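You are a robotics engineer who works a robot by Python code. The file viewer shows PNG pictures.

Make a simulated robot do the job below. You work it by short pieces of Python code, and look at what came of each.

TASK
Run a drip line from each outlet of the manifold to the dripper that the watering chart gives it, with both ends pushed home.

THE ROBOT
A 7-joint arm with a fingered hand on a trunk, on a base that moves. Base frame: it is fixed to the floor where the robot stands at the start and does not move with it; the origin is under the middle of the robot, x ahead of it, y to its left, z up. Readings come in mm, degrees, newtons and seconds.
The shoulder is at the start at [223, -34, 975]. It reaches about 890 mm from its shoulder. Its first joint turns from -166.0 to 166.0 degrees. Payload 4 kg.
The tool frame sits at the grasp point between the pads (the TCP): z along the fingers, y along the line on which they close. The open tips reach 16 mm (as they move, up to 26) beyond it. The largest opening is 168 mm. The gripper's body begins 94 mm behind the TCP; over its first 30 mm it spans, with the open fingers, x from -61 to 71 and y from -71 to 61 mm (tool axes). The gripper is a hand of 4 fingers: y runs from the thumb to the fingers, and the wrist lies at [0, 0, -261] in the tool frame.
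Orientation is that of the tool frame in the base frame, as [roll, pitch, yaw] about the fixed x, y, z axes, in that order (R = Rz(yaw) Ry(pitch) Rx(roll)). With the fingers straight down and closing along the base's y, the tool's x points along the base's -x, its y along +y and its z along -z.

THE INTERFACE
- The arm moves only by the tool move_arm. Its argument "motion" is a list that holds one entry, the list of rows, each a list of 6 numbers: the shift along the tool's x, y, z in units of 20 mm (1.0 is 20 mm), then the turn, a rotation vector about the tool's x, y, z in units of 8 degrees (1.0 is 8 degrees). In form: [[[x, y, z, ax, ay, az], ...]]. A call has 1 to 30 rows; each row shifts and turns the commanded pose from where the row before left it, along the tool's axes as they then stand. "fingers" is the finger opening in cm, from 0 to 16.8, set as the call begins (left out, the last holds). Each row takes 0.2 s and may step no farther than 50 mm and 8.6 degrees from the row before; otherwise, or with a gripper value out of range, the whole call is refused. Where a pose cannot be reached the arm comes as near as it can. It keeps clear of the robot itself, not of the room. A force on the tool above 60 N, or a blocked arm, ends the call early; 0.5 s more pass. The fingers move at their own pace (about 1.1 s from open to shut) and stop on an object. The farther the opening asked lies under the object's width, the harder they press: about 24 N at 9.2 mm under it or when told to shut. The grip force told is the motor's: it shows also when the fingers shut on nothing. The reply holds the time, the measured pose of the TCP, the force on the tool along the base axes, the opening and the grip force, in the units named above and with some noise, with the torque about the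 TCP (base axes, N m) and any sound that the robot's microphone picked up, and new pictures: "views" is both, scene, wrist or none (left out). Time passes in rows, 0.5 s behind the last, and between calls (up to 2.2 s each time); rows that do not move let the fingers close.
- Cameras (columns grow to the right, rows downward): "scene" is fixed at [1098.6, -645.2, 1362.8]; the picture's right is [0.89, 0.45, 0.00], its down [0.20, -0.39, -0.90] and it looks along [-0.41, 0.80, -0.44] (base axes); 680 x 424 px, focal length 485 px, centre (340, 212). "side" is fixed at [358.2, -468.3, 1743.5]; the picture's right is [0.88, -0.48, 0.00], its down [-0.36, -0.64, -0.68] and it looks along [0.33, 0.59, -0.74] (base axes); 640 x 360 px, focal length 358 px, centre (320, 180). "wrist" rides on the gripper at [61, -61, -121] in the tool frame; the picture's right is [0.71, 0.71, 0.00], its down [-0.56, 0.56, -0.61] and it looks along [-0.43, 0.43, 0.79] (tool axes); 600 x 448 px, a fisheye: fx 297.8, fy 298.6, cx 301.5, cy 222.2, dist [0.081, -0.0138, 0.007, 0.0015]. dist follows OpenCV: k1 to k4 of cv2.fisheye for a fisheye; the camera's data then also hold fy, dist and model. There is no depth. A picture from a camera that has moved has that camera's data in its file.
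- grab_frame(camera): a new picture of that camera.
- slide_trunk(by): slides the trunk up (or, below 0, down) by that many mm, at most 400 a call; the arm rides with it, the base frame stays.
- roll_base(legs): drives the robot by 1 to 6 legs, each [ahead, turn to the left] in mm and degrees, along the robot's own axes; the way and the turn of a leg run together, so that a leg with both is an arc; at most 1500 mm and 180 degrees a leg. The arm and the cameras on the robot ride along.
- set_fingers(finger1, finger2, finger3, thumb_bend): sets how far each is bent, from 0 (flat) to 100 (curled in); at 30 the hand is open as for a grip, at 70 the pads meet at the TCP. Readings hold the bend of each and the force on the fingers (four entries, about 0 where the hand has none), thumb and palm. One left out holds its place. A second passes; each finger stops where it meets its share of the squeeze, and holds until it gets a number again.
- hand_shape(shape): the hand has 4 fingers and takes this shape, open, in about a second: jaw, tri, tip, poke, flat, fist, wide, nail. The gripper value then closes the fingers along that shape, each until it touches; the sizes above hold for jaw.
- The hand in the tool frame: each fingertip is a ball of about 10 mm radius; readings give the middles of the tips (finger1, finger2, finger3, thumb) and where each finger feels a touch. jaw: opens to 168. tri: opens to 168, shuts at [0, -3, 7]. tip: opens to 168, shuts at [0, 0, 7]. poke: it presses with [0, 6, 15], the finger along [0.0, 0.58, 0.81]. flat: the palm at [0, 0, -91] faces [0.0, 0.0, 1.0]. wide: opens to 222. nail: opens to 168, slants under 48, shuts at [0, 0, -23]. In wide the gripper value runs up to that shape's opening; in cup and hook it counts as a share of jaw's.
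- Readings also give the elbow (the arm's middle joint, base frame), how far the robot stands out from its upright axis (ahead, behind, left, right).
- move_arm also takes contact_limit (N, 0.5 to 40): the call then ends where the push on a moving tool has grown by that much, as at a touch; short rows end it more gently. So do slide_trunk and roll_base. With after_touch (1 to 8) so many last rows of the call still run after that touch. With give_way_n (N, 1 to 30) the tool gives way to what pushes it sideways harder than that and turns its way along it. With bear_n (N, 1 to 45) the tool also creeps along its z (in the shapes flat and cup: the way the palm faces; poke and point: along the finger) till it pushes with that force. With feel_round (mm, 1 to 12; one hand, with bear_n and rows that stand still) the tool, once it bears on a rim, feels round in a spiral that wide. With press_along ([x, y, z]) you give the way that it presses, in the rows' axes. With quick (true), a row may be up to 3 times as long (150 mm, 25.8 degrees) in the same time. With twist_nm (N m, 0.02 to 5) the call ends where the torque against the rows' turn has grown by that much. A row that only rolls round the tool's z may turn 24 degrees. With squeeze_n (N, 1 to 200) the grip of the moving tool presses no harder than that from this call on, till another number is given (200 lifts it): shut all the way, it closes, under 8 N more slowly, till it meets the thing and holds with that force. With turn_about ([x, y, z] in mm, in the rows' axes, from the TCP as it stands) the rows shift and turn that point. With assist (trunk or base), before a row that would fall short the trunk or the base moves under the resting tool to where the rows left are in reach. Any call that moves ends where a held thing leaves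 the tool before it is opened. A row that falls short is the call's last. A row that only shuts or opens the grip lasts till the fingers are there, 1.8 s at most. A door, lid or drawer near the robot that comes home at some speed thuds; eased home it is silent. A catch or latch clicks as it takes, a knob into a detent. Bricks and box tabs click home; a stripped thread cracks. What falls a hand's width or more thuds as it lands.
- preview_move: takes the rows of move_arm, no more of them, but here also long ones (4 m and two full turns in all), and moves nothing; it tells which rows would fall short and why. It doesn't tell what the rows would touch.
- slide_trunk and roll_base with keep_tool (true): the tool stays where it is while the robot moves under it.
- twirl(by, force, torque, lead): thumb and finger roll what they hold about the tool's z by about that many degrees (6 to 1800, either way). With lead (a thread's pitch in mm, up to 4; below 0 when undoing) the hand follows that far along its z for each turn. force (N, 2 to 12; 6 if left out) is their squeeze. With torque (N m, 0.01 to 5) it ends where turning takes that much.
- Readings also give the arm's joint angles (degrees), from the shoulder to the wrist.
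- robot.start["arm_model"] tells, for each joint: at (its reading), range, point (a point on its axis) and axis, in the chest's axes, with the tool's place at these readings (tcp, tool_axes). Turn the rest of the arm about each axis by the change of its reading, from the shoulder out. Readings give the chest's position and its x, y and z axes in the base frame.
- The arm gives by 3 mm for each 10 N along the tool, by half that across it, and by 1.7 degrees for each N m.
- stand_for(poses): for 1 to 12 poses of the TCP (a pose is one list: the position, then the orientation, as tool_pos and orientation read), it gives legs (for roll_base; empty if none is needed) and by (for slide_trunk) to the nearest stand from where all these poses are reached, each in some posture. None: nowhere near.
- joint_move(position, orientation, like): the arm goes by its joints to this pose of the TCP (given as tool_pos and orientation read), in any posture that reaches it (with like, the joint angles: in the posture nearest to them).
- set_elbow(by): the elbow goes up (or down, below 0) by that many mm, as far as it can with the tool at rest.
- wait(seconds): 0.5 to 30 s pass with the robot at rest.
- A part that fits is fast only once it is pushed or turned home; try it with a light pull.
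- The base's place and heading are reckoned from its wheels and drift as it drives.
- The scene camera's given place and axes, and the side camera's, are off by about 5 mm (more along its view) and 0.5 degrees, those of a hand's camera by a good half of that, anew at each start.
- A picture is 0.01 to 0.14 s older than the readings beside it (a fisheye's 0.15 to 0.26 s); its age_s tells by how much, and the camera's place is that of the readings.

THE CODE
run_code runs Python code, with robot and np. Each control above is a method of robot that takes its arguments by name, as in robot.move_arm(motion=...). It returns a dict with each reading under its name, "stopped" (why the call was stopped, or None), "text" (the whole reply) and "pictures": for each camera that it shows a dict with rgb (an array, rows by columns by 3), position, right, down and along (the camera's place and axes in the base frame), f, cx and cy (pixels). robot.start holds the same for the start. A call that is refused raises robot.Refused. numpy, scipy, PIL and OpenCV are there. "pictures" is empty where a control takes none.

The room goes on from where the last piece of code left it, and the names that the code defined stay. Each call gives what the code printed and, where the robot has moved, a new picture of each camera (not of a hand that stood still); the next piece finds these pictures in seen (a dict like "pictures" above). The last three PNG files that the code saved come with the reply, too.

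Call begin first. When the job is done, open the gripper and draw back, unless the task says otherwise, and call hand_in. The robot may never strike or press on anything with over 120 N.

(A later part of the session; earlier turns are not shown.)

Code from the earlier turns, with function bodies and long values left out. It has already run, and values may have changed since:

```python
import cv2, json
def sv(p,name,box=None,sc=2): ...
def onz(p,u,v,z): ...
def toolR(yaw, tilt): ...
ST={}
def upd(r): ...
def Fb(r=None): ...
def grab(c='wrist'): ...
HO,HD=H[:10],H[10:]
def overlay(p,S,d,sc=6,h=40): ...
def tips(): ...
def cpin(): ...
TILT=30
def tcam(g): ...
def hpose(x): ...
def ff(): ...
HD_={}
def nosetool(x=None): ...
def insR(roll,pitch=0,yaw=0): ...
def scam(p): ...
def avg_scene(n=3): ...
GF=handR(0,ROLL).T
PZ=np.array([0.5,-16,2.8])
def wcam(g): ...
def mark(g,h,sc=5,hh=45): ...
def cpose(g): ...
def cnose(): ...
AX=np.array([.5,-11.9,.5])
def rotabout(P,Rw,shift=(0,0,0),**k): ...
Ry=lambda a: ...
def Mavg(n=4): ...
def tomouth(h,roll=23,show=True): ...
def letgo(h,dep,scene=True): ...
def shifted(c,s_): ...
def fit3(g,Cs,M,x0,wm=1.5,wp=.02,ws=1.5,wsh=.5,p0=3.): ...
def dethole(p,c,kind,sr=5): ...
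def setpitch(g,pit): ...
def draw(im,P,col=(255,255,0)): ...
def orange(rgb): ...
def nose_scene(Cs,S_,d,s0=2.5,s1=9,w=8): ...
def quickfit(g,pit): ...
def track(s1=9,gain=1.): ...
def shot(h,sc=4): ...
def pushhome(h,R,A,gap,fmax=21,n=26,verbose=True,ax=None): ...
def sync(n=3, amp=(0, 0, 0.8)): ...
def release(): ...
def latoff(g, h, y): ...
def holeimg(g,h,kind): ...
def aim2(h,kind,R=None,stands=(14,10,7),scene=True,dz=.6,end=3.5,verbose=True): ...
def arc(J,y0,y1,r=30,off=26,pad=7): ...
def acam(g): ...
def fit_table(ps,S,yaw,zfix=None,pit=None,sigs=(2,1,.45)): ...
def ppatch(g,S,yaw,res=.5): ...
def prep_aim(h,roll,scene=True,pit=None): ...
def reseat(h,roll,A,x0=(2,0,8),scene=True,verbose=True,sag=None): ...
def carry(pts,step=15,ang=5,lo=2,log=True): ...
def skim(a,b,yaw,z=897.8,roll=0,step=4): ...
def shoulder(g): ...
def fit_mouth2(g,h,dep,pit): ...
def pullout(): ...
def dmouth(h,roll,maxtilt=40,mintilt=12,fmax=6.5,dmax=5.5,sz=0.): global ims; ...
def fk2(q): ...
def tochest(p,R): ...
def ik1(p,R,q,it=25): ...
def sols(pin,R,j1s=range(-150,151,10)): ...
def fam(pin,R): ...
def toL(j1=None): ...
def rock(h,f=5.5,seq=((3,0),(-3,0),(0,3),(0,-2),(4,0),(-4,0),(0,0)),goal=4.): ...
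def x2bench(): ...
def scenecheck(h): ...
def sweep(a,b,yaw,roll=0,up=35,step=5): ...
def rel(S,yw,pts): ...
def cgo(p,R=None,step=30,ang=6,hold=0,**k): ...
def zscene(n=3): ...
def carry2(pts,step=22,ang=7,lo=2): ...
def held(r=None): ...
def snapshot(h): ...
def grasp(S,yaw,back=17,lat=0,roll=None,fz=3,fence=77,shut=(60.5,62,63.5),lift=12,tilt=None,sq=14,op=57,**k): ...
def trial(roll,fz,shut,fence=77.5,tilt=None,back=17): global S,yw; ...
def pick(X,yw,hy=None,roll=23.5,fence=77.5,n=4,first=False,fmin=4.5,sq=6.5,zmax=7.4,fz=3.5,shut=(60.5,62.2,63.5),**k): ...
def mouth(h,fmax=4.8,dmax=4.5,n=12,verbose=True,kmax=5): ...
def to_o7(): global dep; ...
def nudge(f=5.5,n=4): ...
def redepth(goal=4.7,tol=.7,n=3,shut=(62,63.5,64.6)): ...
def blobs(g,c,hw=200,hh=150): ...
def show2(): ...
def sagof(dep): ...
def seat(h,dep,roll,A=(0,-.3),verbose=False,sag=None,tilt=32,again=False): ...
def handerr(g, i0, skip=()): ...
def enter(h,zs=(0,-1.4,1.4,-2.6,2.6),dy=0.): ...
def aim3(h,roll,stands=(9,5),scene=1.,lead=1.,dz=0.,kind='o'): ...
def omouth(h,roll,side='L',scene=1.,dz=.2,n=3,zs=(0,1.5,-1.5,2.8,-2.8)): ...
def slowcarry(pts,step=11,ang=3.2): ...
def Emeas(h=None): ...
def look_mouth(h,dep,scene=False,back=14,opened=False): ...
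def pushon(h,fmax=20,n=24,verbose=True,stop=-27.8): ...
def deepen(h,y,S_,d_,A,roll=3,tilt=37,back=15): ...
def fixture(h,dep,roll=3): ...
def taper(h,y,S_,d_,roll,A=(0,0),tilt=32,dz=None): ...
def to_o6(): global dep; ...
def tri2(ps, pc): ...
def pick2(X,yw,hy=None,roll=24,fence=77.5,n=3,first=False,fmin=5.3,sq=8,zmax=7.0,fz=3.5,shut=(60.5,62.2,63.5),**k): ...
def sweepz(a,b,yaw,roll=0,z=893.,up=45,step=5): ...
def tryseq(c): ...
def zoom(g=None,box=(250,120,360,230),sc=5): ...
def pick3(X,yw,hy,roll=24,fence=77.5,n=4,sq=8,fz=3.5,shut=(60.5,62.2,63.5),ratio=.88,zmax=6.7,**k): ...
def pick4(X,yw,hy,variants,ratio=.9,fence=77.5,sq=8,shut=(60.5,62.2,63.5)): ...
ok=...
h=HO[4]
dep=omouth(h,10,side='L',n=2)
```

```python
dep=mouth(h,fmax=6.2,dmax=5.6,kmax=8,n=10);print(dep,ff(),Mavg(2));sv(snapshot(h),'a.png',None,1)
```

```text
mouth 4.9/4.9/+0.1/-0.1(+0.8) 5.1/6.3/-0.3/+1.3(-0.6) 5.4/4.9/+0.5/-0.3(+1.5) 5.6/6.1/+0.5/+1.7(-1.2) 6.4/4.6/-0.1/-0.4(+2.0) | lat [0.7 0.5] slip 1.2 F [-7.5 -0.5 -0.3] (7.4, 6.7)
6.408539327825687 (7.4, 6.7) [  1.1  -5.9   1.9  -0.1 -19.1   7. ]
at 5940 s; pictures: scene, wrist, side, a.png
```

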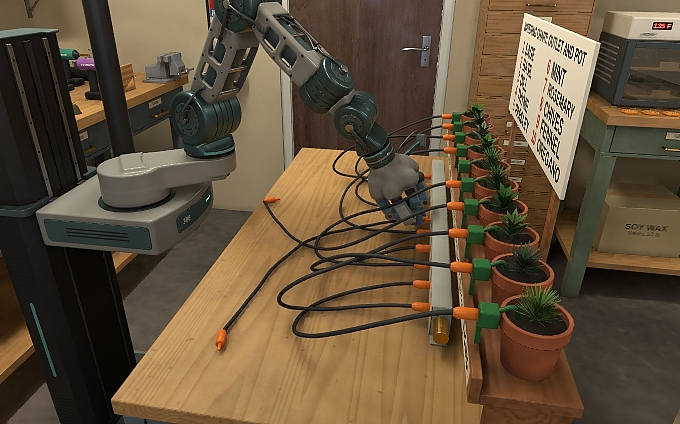

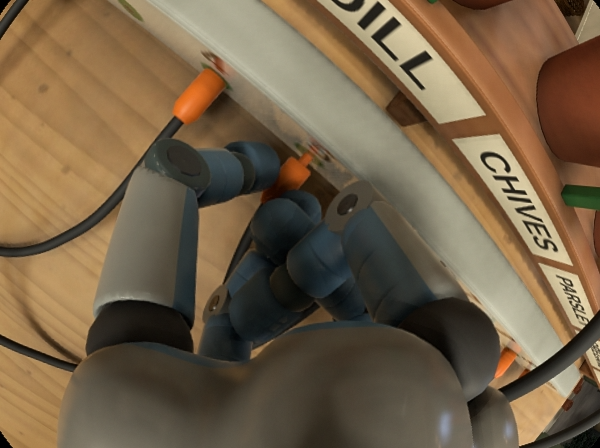

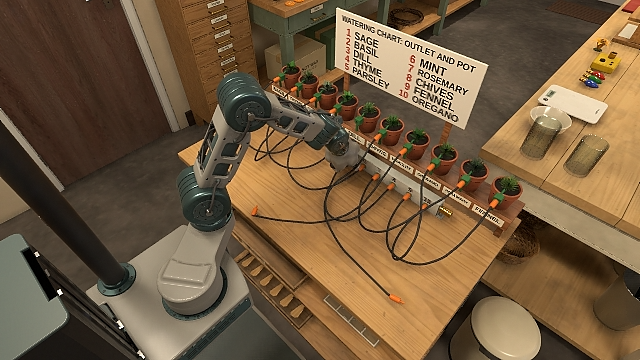

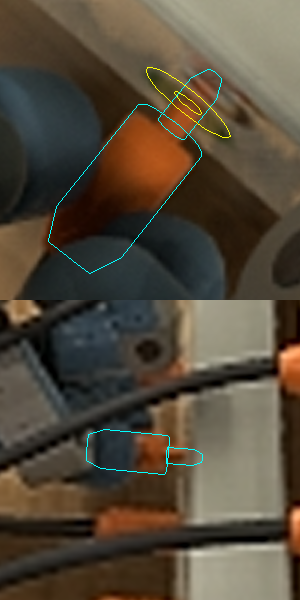

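```python
okf=fixture(h,dep-.5,roll=8);print(okf,ff(),Fb(),ST['r']['bend'])
```

```text
in mouth [ 5.4 -0.1  3.5  1.   0.9] E [ 1.9  1.2 -0.7]
   touch [  0.7  -6.9  -1.1   0.9 -18.6   7.2] (8.8, 9.8) [-1.6  2.2  2.6]
   nudged [-5.5  1.8  0.7]
   touch [  0.1  -6.7  -6.    2.  -18.5   3.5] (10.7, 12.1) [-0.8  2.6  0. ]
   nudged [-6.7  1.9  0.2]
   touch [  1.2  -7.3  -3.2   2.1 -19.3   6.2] (11.1, 12.6) [-1.6  2.5  0.8]
   nudged [-4.8  2.2 -0.1]
   touch [ -2.   -7.1  -5.1   1.8 -18.9   5. ] (7.3, 8.8) [-1.9  2.   0.3]
  deep False (7.1, 8.6) [-2.3  2.1  0.1] [ -1.8  -7.   -5.7   1.6 -18.9   4.5]
False (7.1, 8.6) [-2.3  2.1  0.1] [100.0, 87.0, 77.0, 64.0]
at 5994 s; pictures: scene, wrist, side
```

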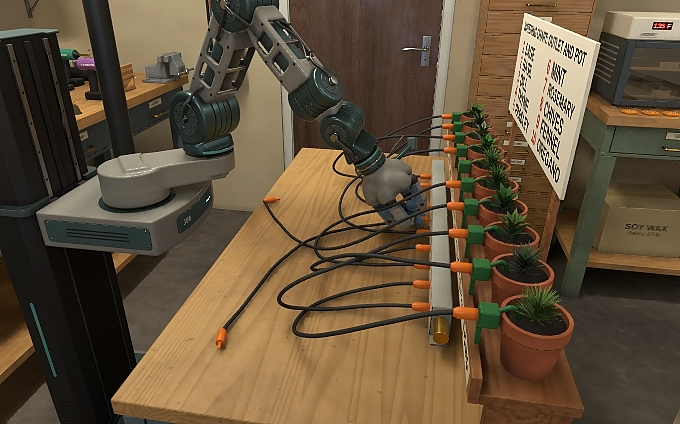

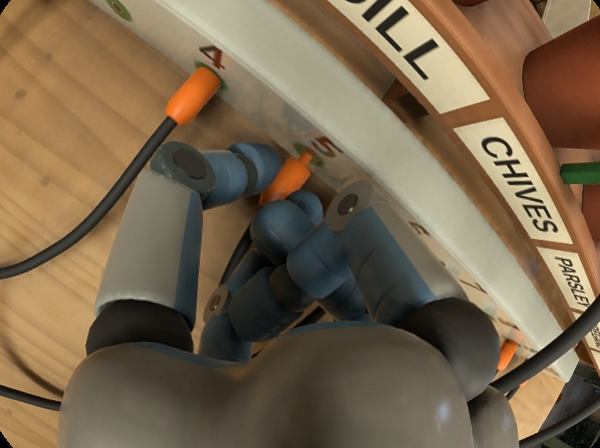

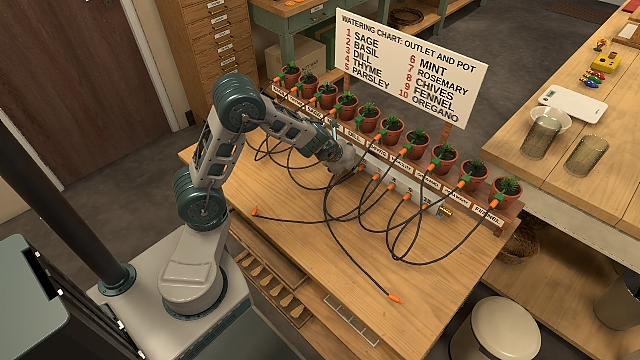

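```python
pullout();print(ff(),Mavg(3),Fb())
cgo(ST['cp']+[-4,22,8],step=8,hold=1);M=Mavg(3);M=(M[:3]+M[3:])/2;HD_['M']=M;HD_['x'][[0,2]]=(GF.T@M)[[0,2]]
for i in range(3): tip,d=track();print(tip-h,np.degrees(d[1:]),HD_['x'])
sv(shot(h),'a.png',None,1.5)
```

```text
out [ 1.9 11.5  4.5 -3.  -2.  16.6] (4.1, 3.7)
(4.1, 3.7) [  1.9  -5.9  -2.7   1.6 -18.4   2.6] [0.  0.3 0. ]
[-21.2  18.5  18.9] [-0.9 19.7] [ 1.5 10.7  5.3 -3.3 12.6 16.5]
[-21.3  18.7  19.1] [-0.6 20.2] [ 1.5 10.7  5.3 -3.1 13.2 16.5]
[-21.2  18.7  19.1] [-0.6 20.1] [ 1.5 10.7  5.3 -3.1 13.2 16.5]
at 6001 s; pictures: scene, wrist, side, a.png
```

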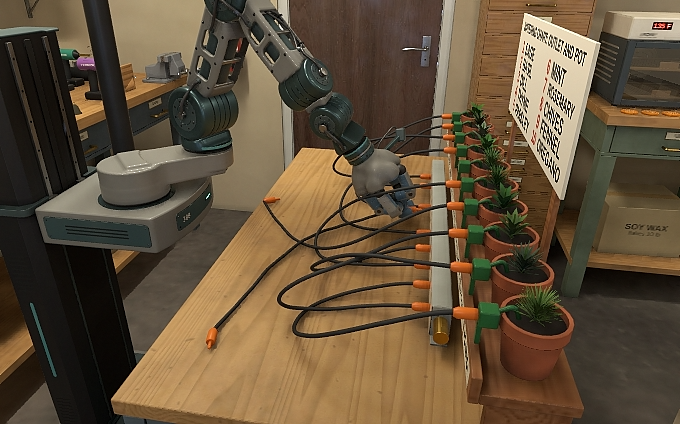

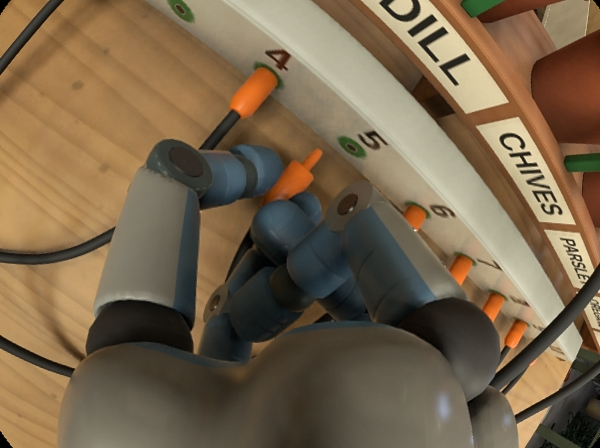

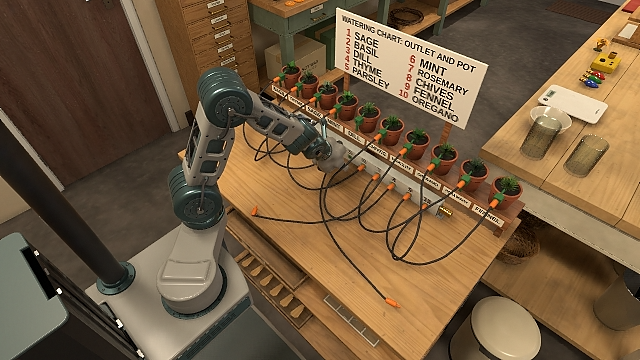

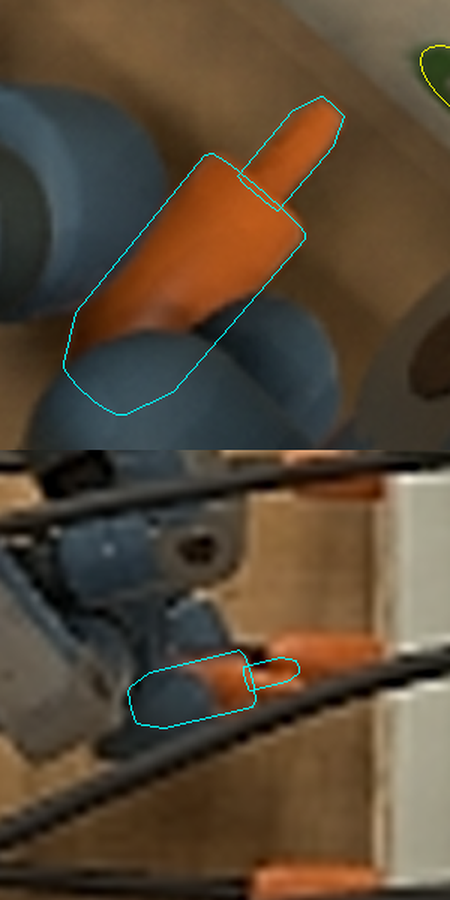

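```python
import inspect
g=grab();sv(g,'a.png',None,1.6);s=grab('scene');sv(s,'b.png',None,1.6)
sv(zoom(g),'c.png',None,1)
print(ST['p'],ff(),ST['r']['touch'],ST['r']['finger bends'] if 'finger bends' in ST['r'] else ST['r'].keys())
```

```text
[855.   -4.9 908.6] (6.1, 6.0) [None, None, [1.8, -5.1, -2.8], [1.5, -17.9, 3.8]] dict_keys(['stopped', 'text', 'time', 'tool_pos', 'orientation', 'contact_force', 'mean force', 'moment', 'gripper_width', 'grip_force', 'shape', 'bend', 'finger forces', 'fingertips', 'touch', 'joint angles', 'elbow', 'trunk travel left (down, up)', 'robot x, y, heading', 'stands out', 'chest position', 'chest axes', 'pictures'])
at 6001 s; pictures: a.png, b.png, c.png
```

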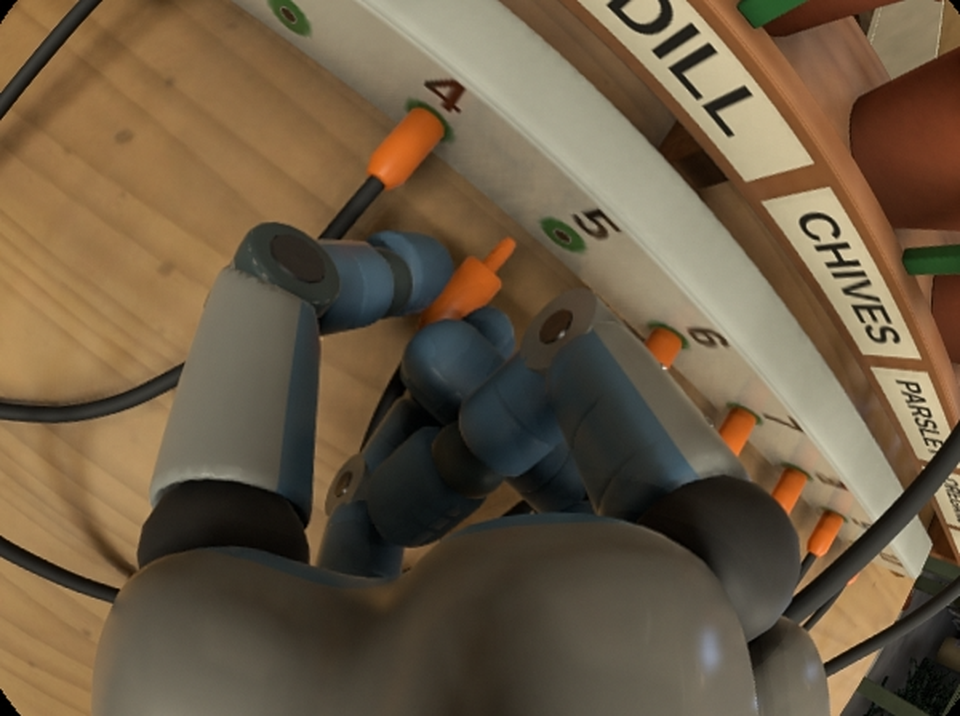

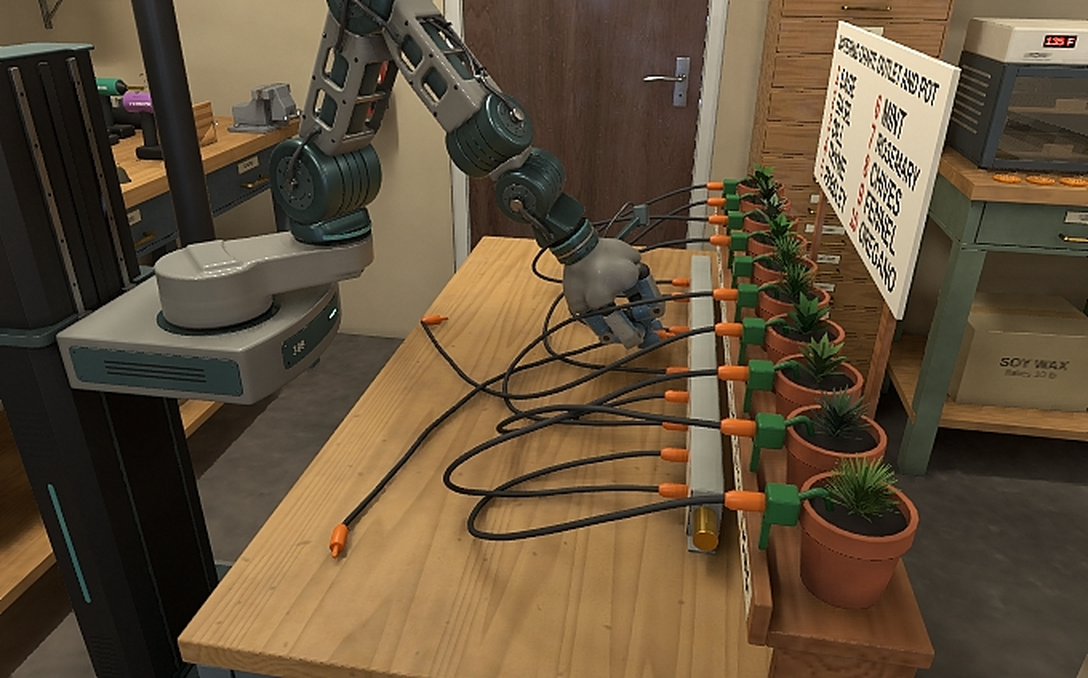

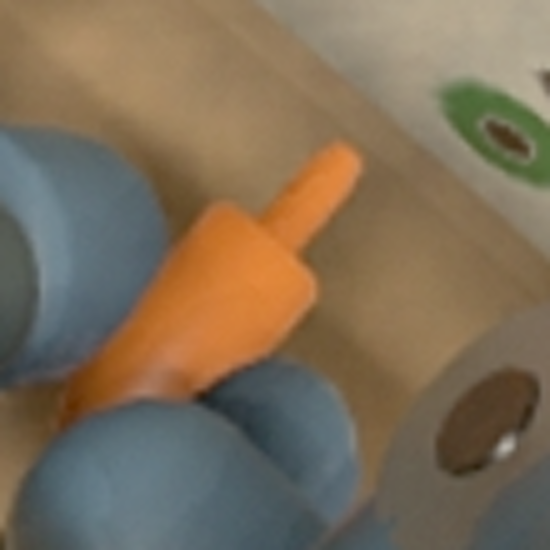

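```python
print(Mavg(3),ff(),ST['r']['bend'],Fb())
tip,d=track();print(tip-h,np.degrees(d[1:]),HD_['x'])
tip,d=track();print(tip-h,np.degrees(d[1:]),HD_['x'])
sv(shot(h),'a.png',None,2)
```

```text
[  1.5  -4.9  -3.4   2.2 -17.9   2.7] (6.2, 6.0) [100.0, 87.0, 77.0, 63.0] [-0.1  0.3 -0.5]
[-21.3  18.7  19.2] [-0.6 20.3] [ 1.5 10.7  5.3 -3.2 13.3 16.5]
[-21.3  18.7  19.3] [-0.7 20.5] [ 1.5 10.8  5.3 -3.3 13.5 16.5]
at 6003 s; pictures: scene, wrist, side, a.png
```

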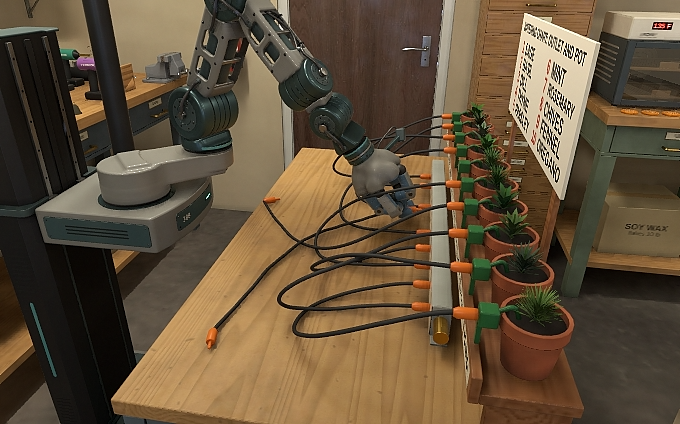

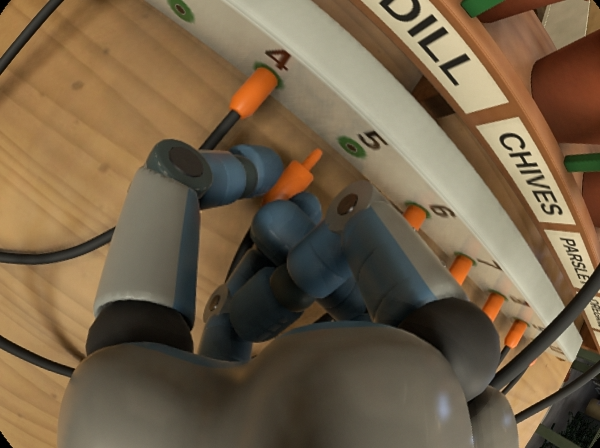

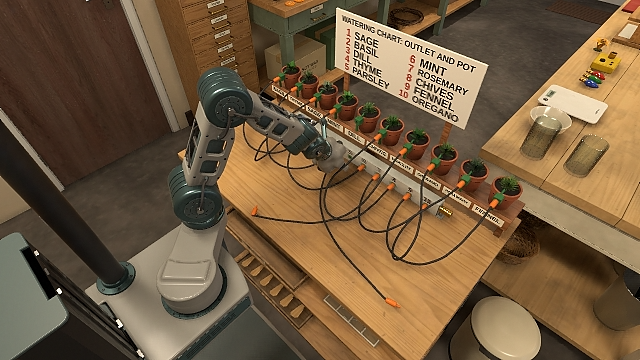

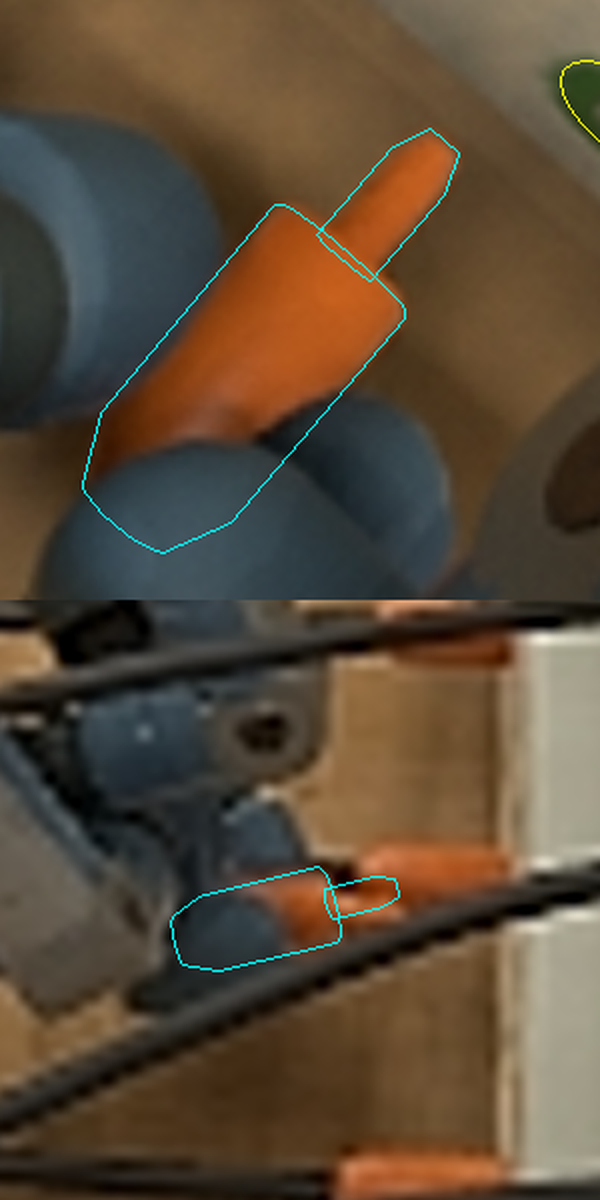

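```python
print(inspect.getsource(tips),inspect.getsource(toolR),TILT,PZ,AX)
print(tips())
for i in range(4):
    low=tips()[:,2].min()-10
    dzz=min(7,low-881.5)
    if dzz<.7: break
    r=cgo(ST['cp']+[0,0,-dzz],step=4,hold=2)
    tip,d=track();tip,d=track();print(round(low-dzz,1),tip-h,np.degrees(d[1:]),HD_['x'],ff(),Fb(),ST['r']['touch'])
sv(shot(h),'a.png',None,2)
```

```text
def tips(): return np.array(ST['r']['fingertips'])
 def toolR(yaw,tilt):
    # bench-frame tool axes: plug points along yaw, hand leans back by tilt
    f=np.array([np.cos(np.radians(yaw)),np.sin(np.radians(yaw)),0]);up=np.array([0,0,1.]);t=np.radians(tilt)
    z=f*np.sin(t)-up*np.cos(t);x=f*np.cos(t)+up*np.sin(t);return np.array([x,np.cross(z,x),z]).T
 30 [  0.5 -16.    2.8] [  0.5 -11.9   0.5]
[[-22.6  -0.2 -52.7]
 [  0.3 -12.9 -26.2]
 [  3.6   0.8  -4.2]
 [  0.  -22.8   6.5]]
at 6003 s; pictures: a.png
```

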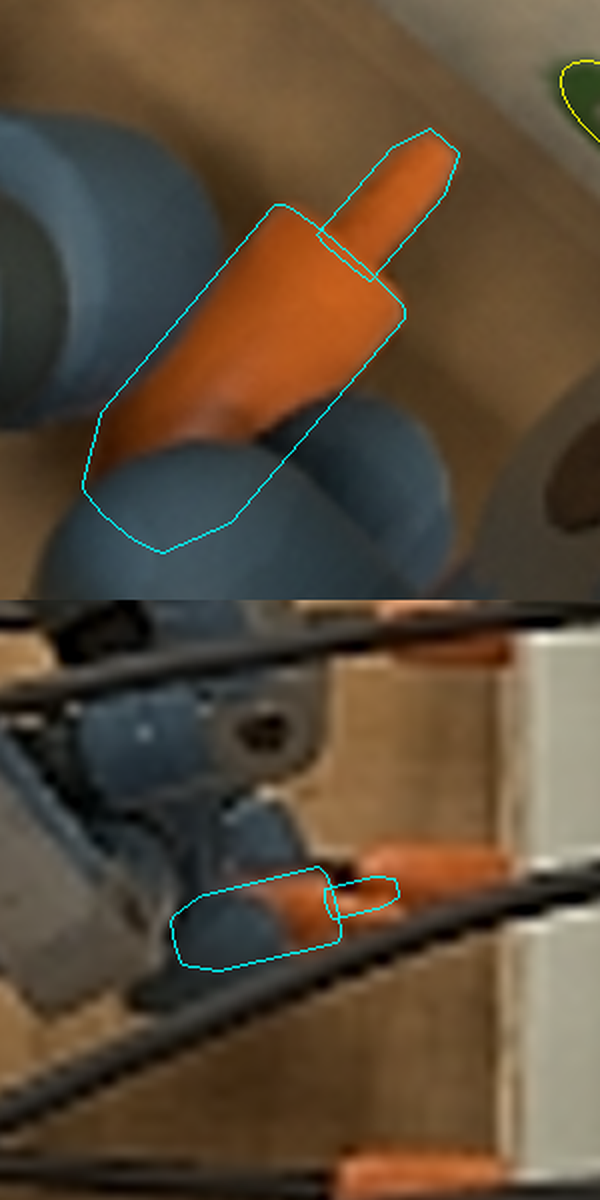

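```python
def wtips(): return ST['p']+tips()@ST['R'].T
print(wtips())
for i in range(4):
    low=wtips()[:,2].min()-10
    dzz=min(6,low-881.5)
    if dzz<.7: break
    r=cgo(ST['cp']+[0,0,-dzz],step=4,hold=2)
    tip,d=track();tip,d=track();print(round(low-dzz,1),tip-h,np.degrees(d[1:]),HD_['x'],ff(),Fb(),ST['r']['touch'])
sv(shot(h),'a.png',None,2)
```

```text
[[805.2  -8.7 936.7]
 [839.4   4.9 931.3]
 [855.3  -6.5 914. ]
 [858.9  18.4 906.7]]
890.7 [-24.   21.4  19.9] [ 1.9 32.4] [ 1.5 10.8  5.3 -4.6 27.3 16.6] (6.2, 6.0) [ 0.4 -0.5  0.2] [None, None, [1.7, -5.4, -3.4], [1.8, -18.8, 3.6]]
885.5 [-27.2  22.4  19.8] [ 3.7 43.2] [ 1.5 11.2  5.3 -7.5 41.8 17.8] (6.1, 6.0) [0.4 0.1 0.2] [None, None, [1.7, -4.7, -3.3], [2.1, -18.2, 3.3]]
881.5 [-29.2  22.7  19.2] [ 4.3 46. ] [ 1.5 11.3  5.3 -8.5 46.3 18.2] (6.1, 6.0) [ 0.5 -0.1  0.5] [None, None, [1.6, -4.8, -2.7], [2.4, -17.8, 3.0]]
881.5 [-31.1  23.3  21. ] [ 4.5 49.5] [  1.5  11.6   5.3 -11.2  52.5  19.5] (6.1, 6.0) [-0.   0.3 -0.1] [None, None, [1.9, -5.1, -2.4], [2.3, -17.5, 2.1]]
at 6006 s; pictures: scene, wrist, side, a.png
```

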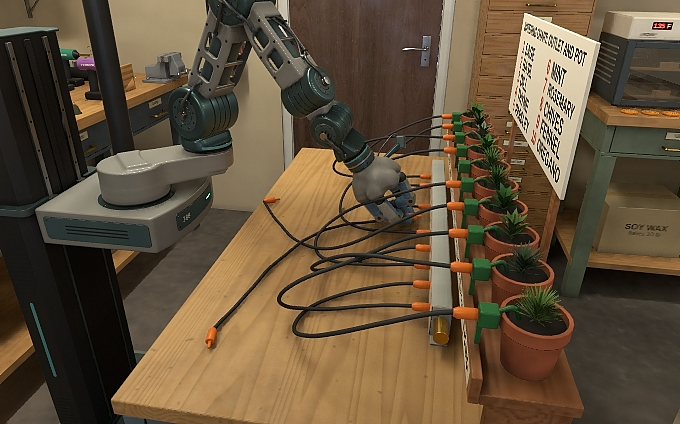

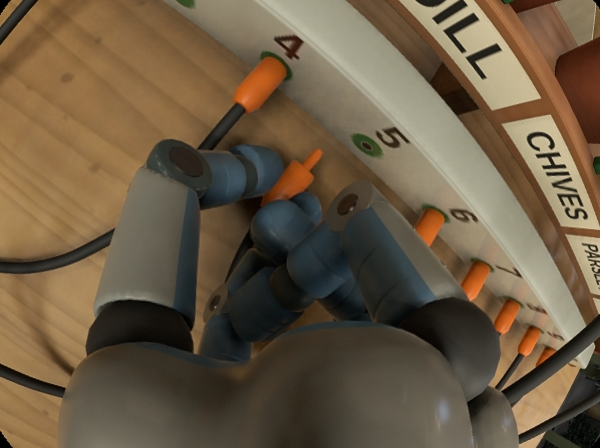

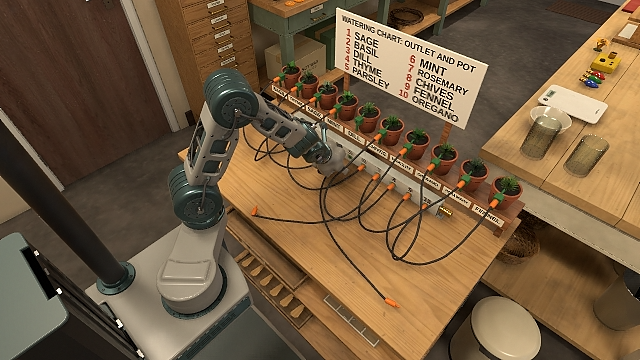

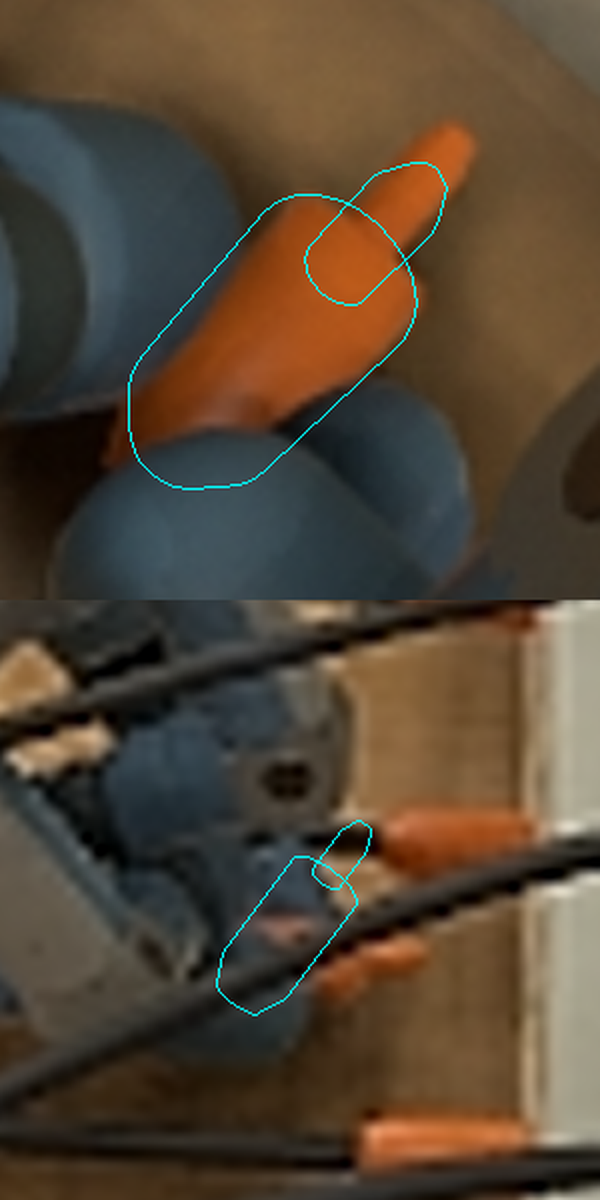

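```python
g=grab();Cs=avg_scene(4);ims_=[]
for pit in (0,5,10):
    HD_['x']=np.array([1.5,10.8,5.3,-3,pit,16.5]);quickfit(g,pit);quickfit(g,pit)
    S_,d=hpose(HD_['x']);print(HD_['x'],np.degrees(np.arcsin((g['tR']@d)[2])))
    ims_.append(np.vstack([overlay(tcam(g),S_,d,6,35),cv2.resize(overlay(scam(Cs),g['tp']+g['tR']@S_,g['tR']@d,10,21),(420,420))]))
sv(np.hstack(ims_),'a.png',None,1)
```

```text
[ 1.5 10.4  5.3 -1.9  0.  16.7] 7.54450621600767
[ 1.5 10.4  5.3 -2.2  5.  16.6] 12.455274800019021
[ 1.5 10.4  5.3 -2.6 10.  16.6] 17.387689432372518
at 6006 s; pictures: a.png
```

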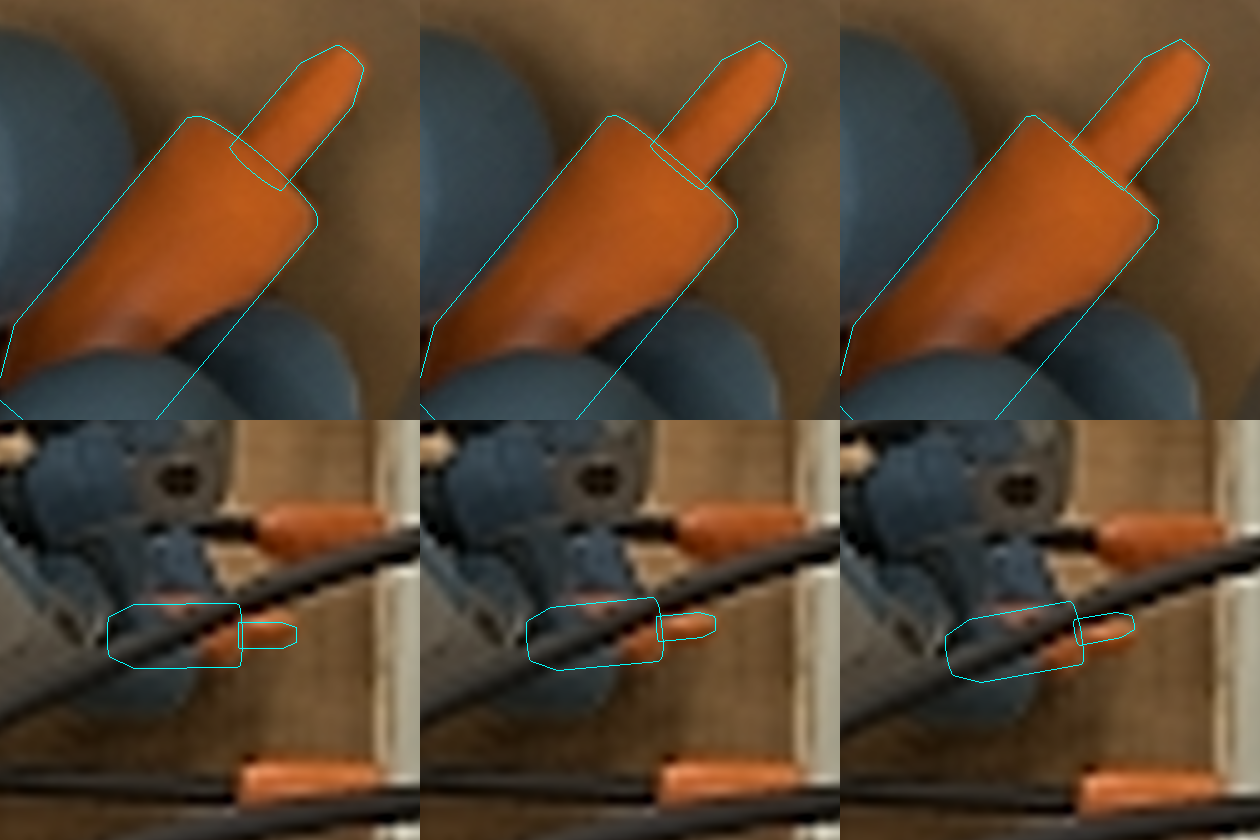

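```python
cgo(ST['cp']+[0,0,5],step=4,hold=1)
print(Mavg(2),ff(),ST['r']['bend'])
upd(robot.set_fingers(thumb_bend=64.6));print(Mavg(3),ff(),ST['r']['bend'])
g=grab();HD_['x']=np.array([1.5,10.4,5.3,-2.2,4,16.6]);quickfit(g,4);print(HD_['x'])
R=insR(10,pitch=3,yaw=0);print('tilt',np.degrees(np.arcsin((R@[0,0,1])[0])))
r=cgo(h+[-10,0,0]-ST['E']-R@nosetool()[0],R,step=6,ang=3,hold=2);held(r)
g=grab();Cs=avg_scene(4);quickfit(g,4);print(HD_['x'],ST['p']-ST['cp'],cpose(g)[0]-ST['cp'],Fb(),ff())
S_,d=hpose(HD_['x'])
sv(np.hstack([overlay(tcam(g),S_,d,6,35),cv2.resize(overlay(scam(Cs),g['tp']+g['tR']@S_,g['tR']@d,10,21),(420,420)),cv2.resize(mark(g,h,3,50),(420,420))]),'a.png',None,1)
```

```text
[  1.8  -4.7  -2.7   2.2 -18.2   2.8] (6.1, 6.0) [100.0, 87.0, 77.0, 63.0]
[  0.2  -5.1  -5.1   0.7 -17.2   3.8] (6.6, 5.9) [100.0, 87.0, 77.0, 65.0]
[ 1.5 10.7  5.3 -5.5  4.  16.9]
tilt 27.040670604514975
[ 1.5 10.2  5.3 -5.7  4.  17.1] [ 0.   1.  -0.7] [0.9 3.2 0.4] [-0.5  0.1  0.6] (6.5, 5.9)
at 6011 s; pictures: scene, wrist, side, a.png
```

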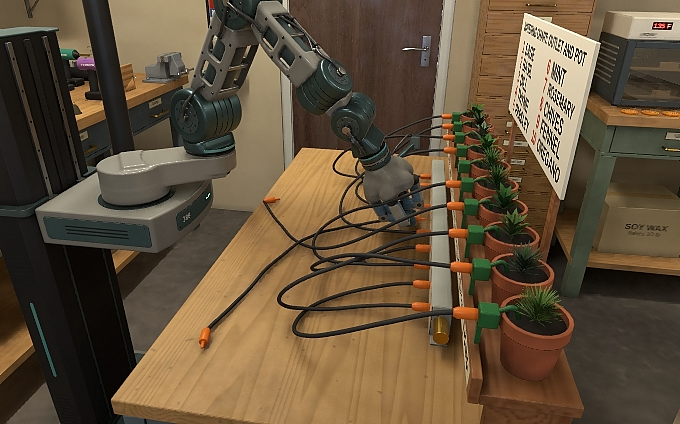

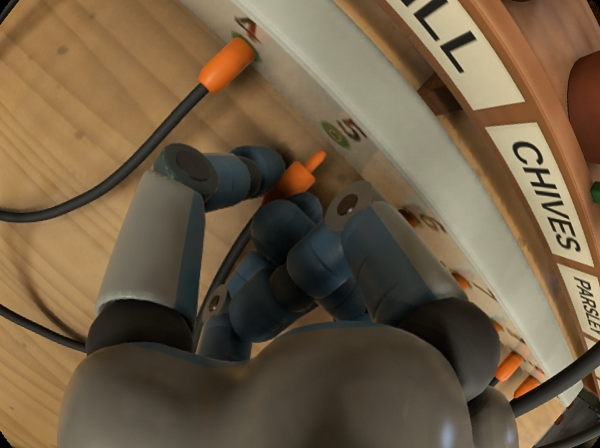

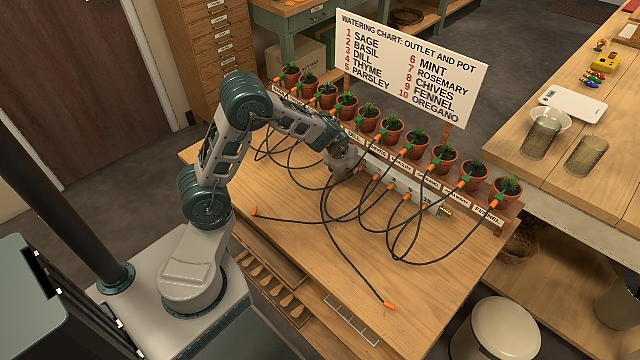

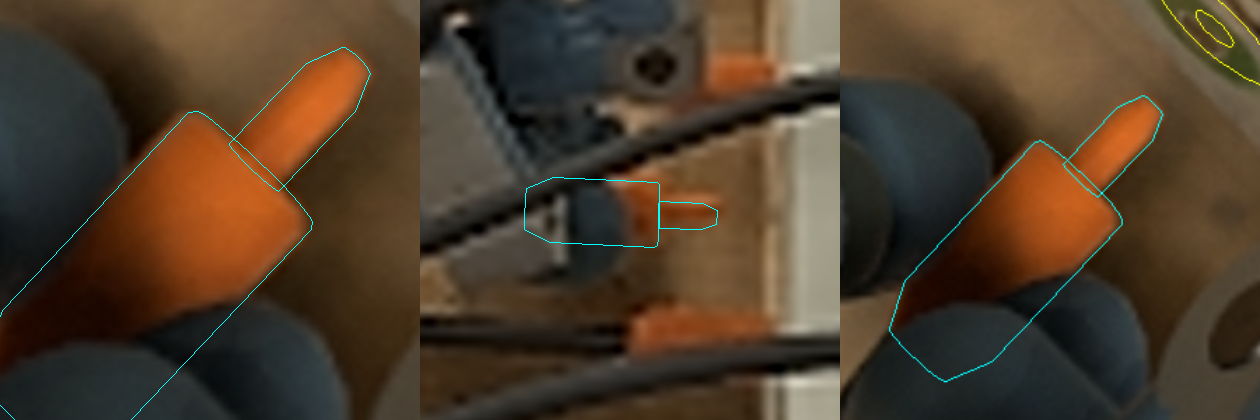

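```python
def aimx(h,R,stands=(9,5),scene=1.,dz=0.,kind='o',fit=True):
    i0=int(np.argmin(np.abs(np.array(HO)[:,1]-h[1])));Es=[];Ey=[];E=ST['E'].copy();ST['ims']=[]
    for a in stands:
        held(cgo(h+[-a,0,dz]-E-R@nosetool()[0],R,step=10,ang=5,hold=2));g=grab();Cs=avg_scene(3)
        if fit: quickfit(g,HD_['x'][4])
        nt=nosetool()[0];c=ST['cp']+ST['cR']@nt;p_,R_=cpose(g);rn=g['tp']+g['tR']@nt;Es+=[rn-c,p_+R_@nt-c];E=np.mean(Es,0)+[0,0,.5]
        cam=wcam(g);m,uv,X=dethole(cam,h,kind,sr=7);Hi=onz(cam,uv[0],uv[1],h[2]+(rn-c)[2]-E[2])
        if m>.5: Ey.append(h[1]-(Hi-rn)[1]-c[1])
        if Ey: E[1]=np.average(Ey,weights=np.arange(1,len(Ey)+1))
        S_,d=hpose(HD_['x']);z=nose_scene(Cs,ST['cp']+ST['cR']@S_+E,ST['cR']@d,s0=2.5,s1=9 if a>6 else 7.5);HD_['x'][4]+=np.degrees(np.clip(z,-3,3)/28)*scene
        print('   aim',a,'m',m,'hole-nose',(Hi-rn)[:2],'read',np.mean(Es,0),'E',E,'scene',round(z,1),'x',HD_['x'],ff())
        ST['tr']=(g,Cs,ST['cp']+E,ST['cR']);ST['ims'].append(shot(h))
    ST['E']=E
R=insR(10,pitch=3,yaw=0)
aimx(h,R)
ok=enter(h,zs=(0,1.5,-1.5));print(ok,'nose',cnose()-h,'cp',ST['cp']-h,Fb())
ST['ims'].append(snapshot(h));sv(np.hstack(ST['ims'][-4:]),'a.png',None,1)
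```

```text
aim 9 m 0.91 hole-nose [9.6 1. ] read [ 1.4  1.  -0. ] E [1.4 0.3 0.5] scene -0.5 x [ 1.5 10.2  5.3 -5.6  2.9 17.1] (6.4, 5.7)
   aim 5 m 0.87 hole-nose [ 5.6 -1.3] read [1.  1.1 0.7] E [1.  1.  1.2] scene -0.2 x [ 1.5 10.2  5.3 -5.4  2.6 17.2] (6.4, 5.7)
   probe z 0 dep 1.6 slip 0.4 [-0.6 -0.  -0.1] [-1.9 -0.  -0.1] (6.4, 5.8)
True nose [2.8 0.  0. ] cp [-28.  -12.2  -4.8] [-2.4  0.1 -0.8]
at 6015 s; pictures: scene, wrist, side, a.png
```

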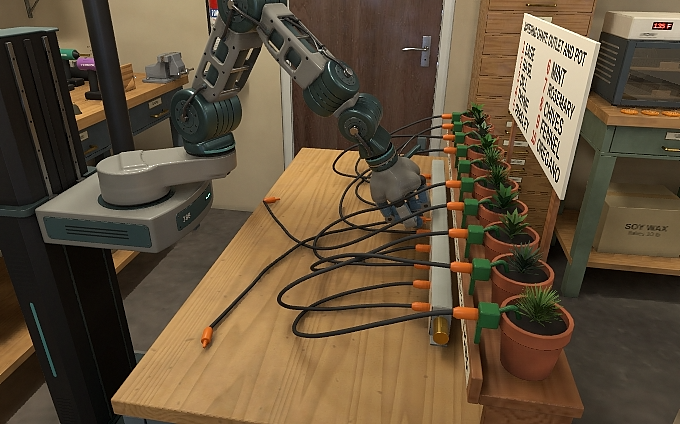

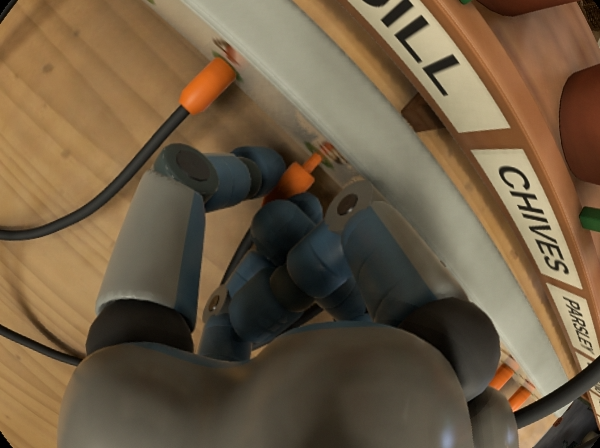

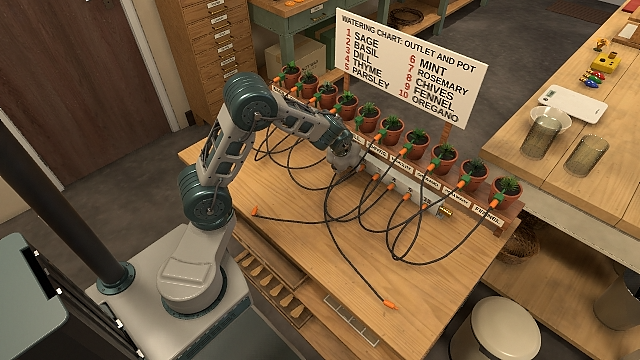

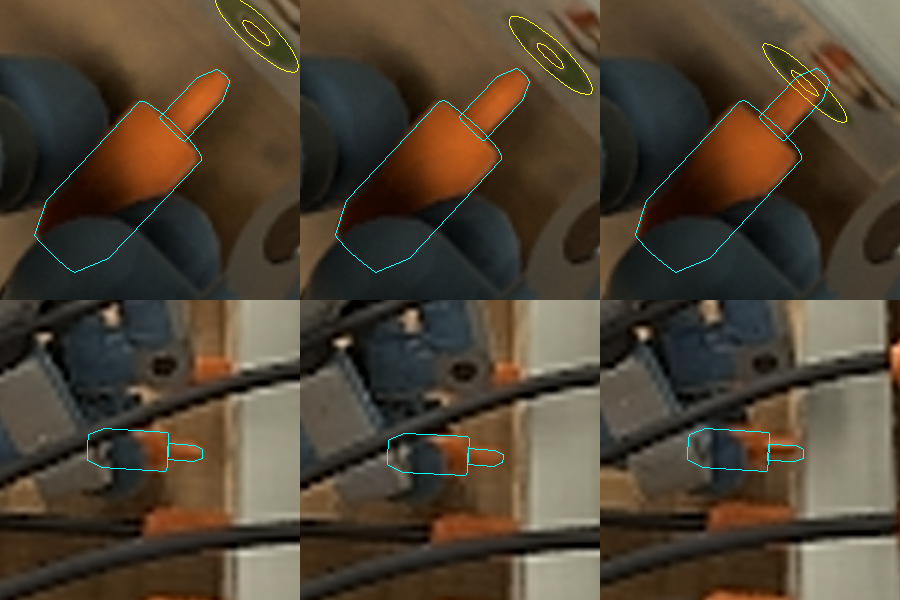

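```python
dep=mouth(h,fmax=6.2,dmax=5.8,kmax=8,n=10);print(dep,ST['r']['finger forces'],ST['r']['touch'])
ST['ims'].append(snapshot(h));sv(np.hstack(ST['ims'][-2:]),'a.png',None,1.5)
```

```text
mouth 2.4/2.1/+0.7/-0.7(+0.0) 3.0/2.3/+0.2/-0.9(+0.0) 3.6/3.1/+0.2/-0.7(+0.0) 3.9/4.5/+0.3/-0.9(+0.8) 4.4/4.0/+0.3/-0.5(-0.6) 5.7/4.2/+0.8/-1.6(+1.5) 5.6/5.6/+0.5/+1.4(-1.2) 5.1/2.8/+0.3/-0.8(+2.0) | lat [0.5 0.3] slip 3.2 F [ 0.1  1.7 -0.6] (7.6, 7.4)
5.104395105817028 [0.0, 0.0, 7.6, 0.0, 7.4, 0.1] [None, None, [-0.2, -5.5, -7.8], [0.7, -17.5, 2.8]]
at 6022 s; pictures: scene, wrist, side, a.png
```

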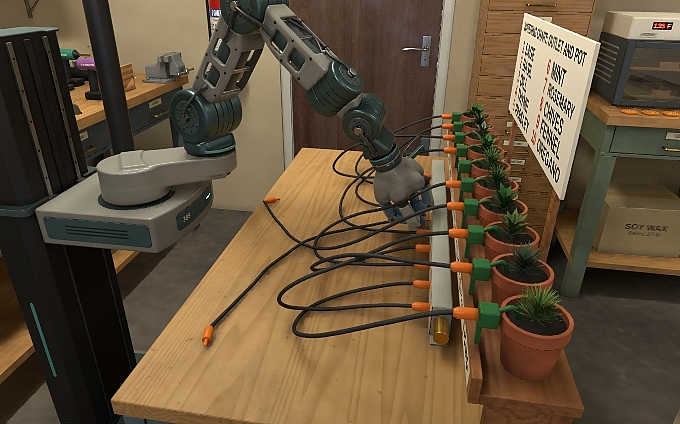

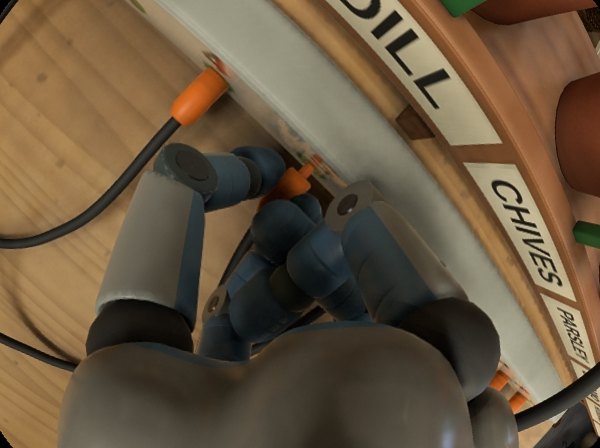

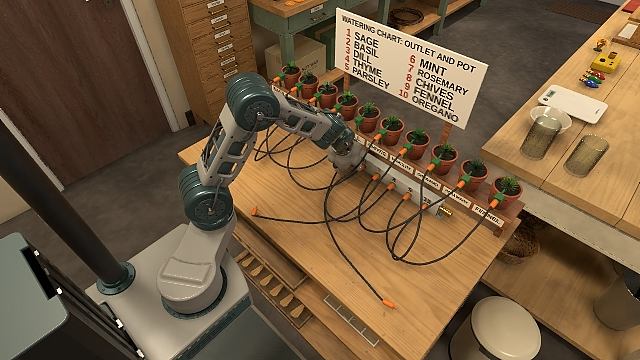

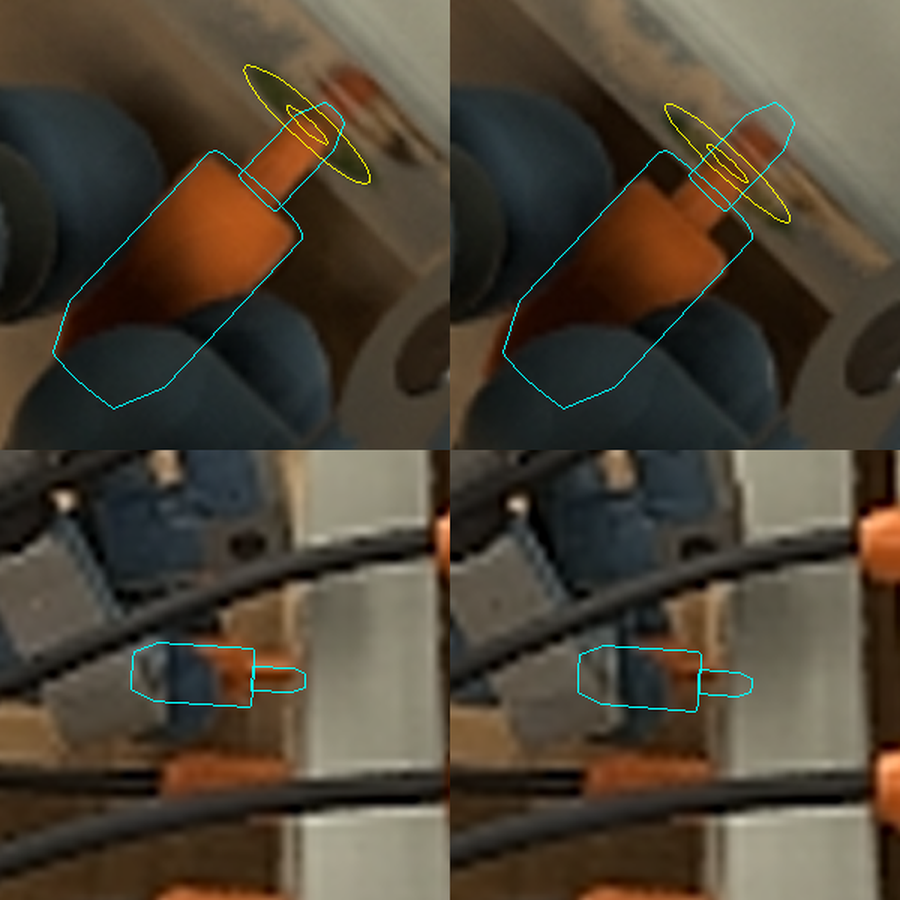

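```python
y,S_,d_=look_mouth(h,5.3,back=9);show2()
print(ff(),Fb())
```

```text
in mouth [ 5.4 -0.2  4.  -0.9  1.1] E [-0.3  0.2  0.2]
(0.3, 0.0) [-1.1  0.6  1. ]
at 6028 s; pictures: scene, wrist, side, a.png
```

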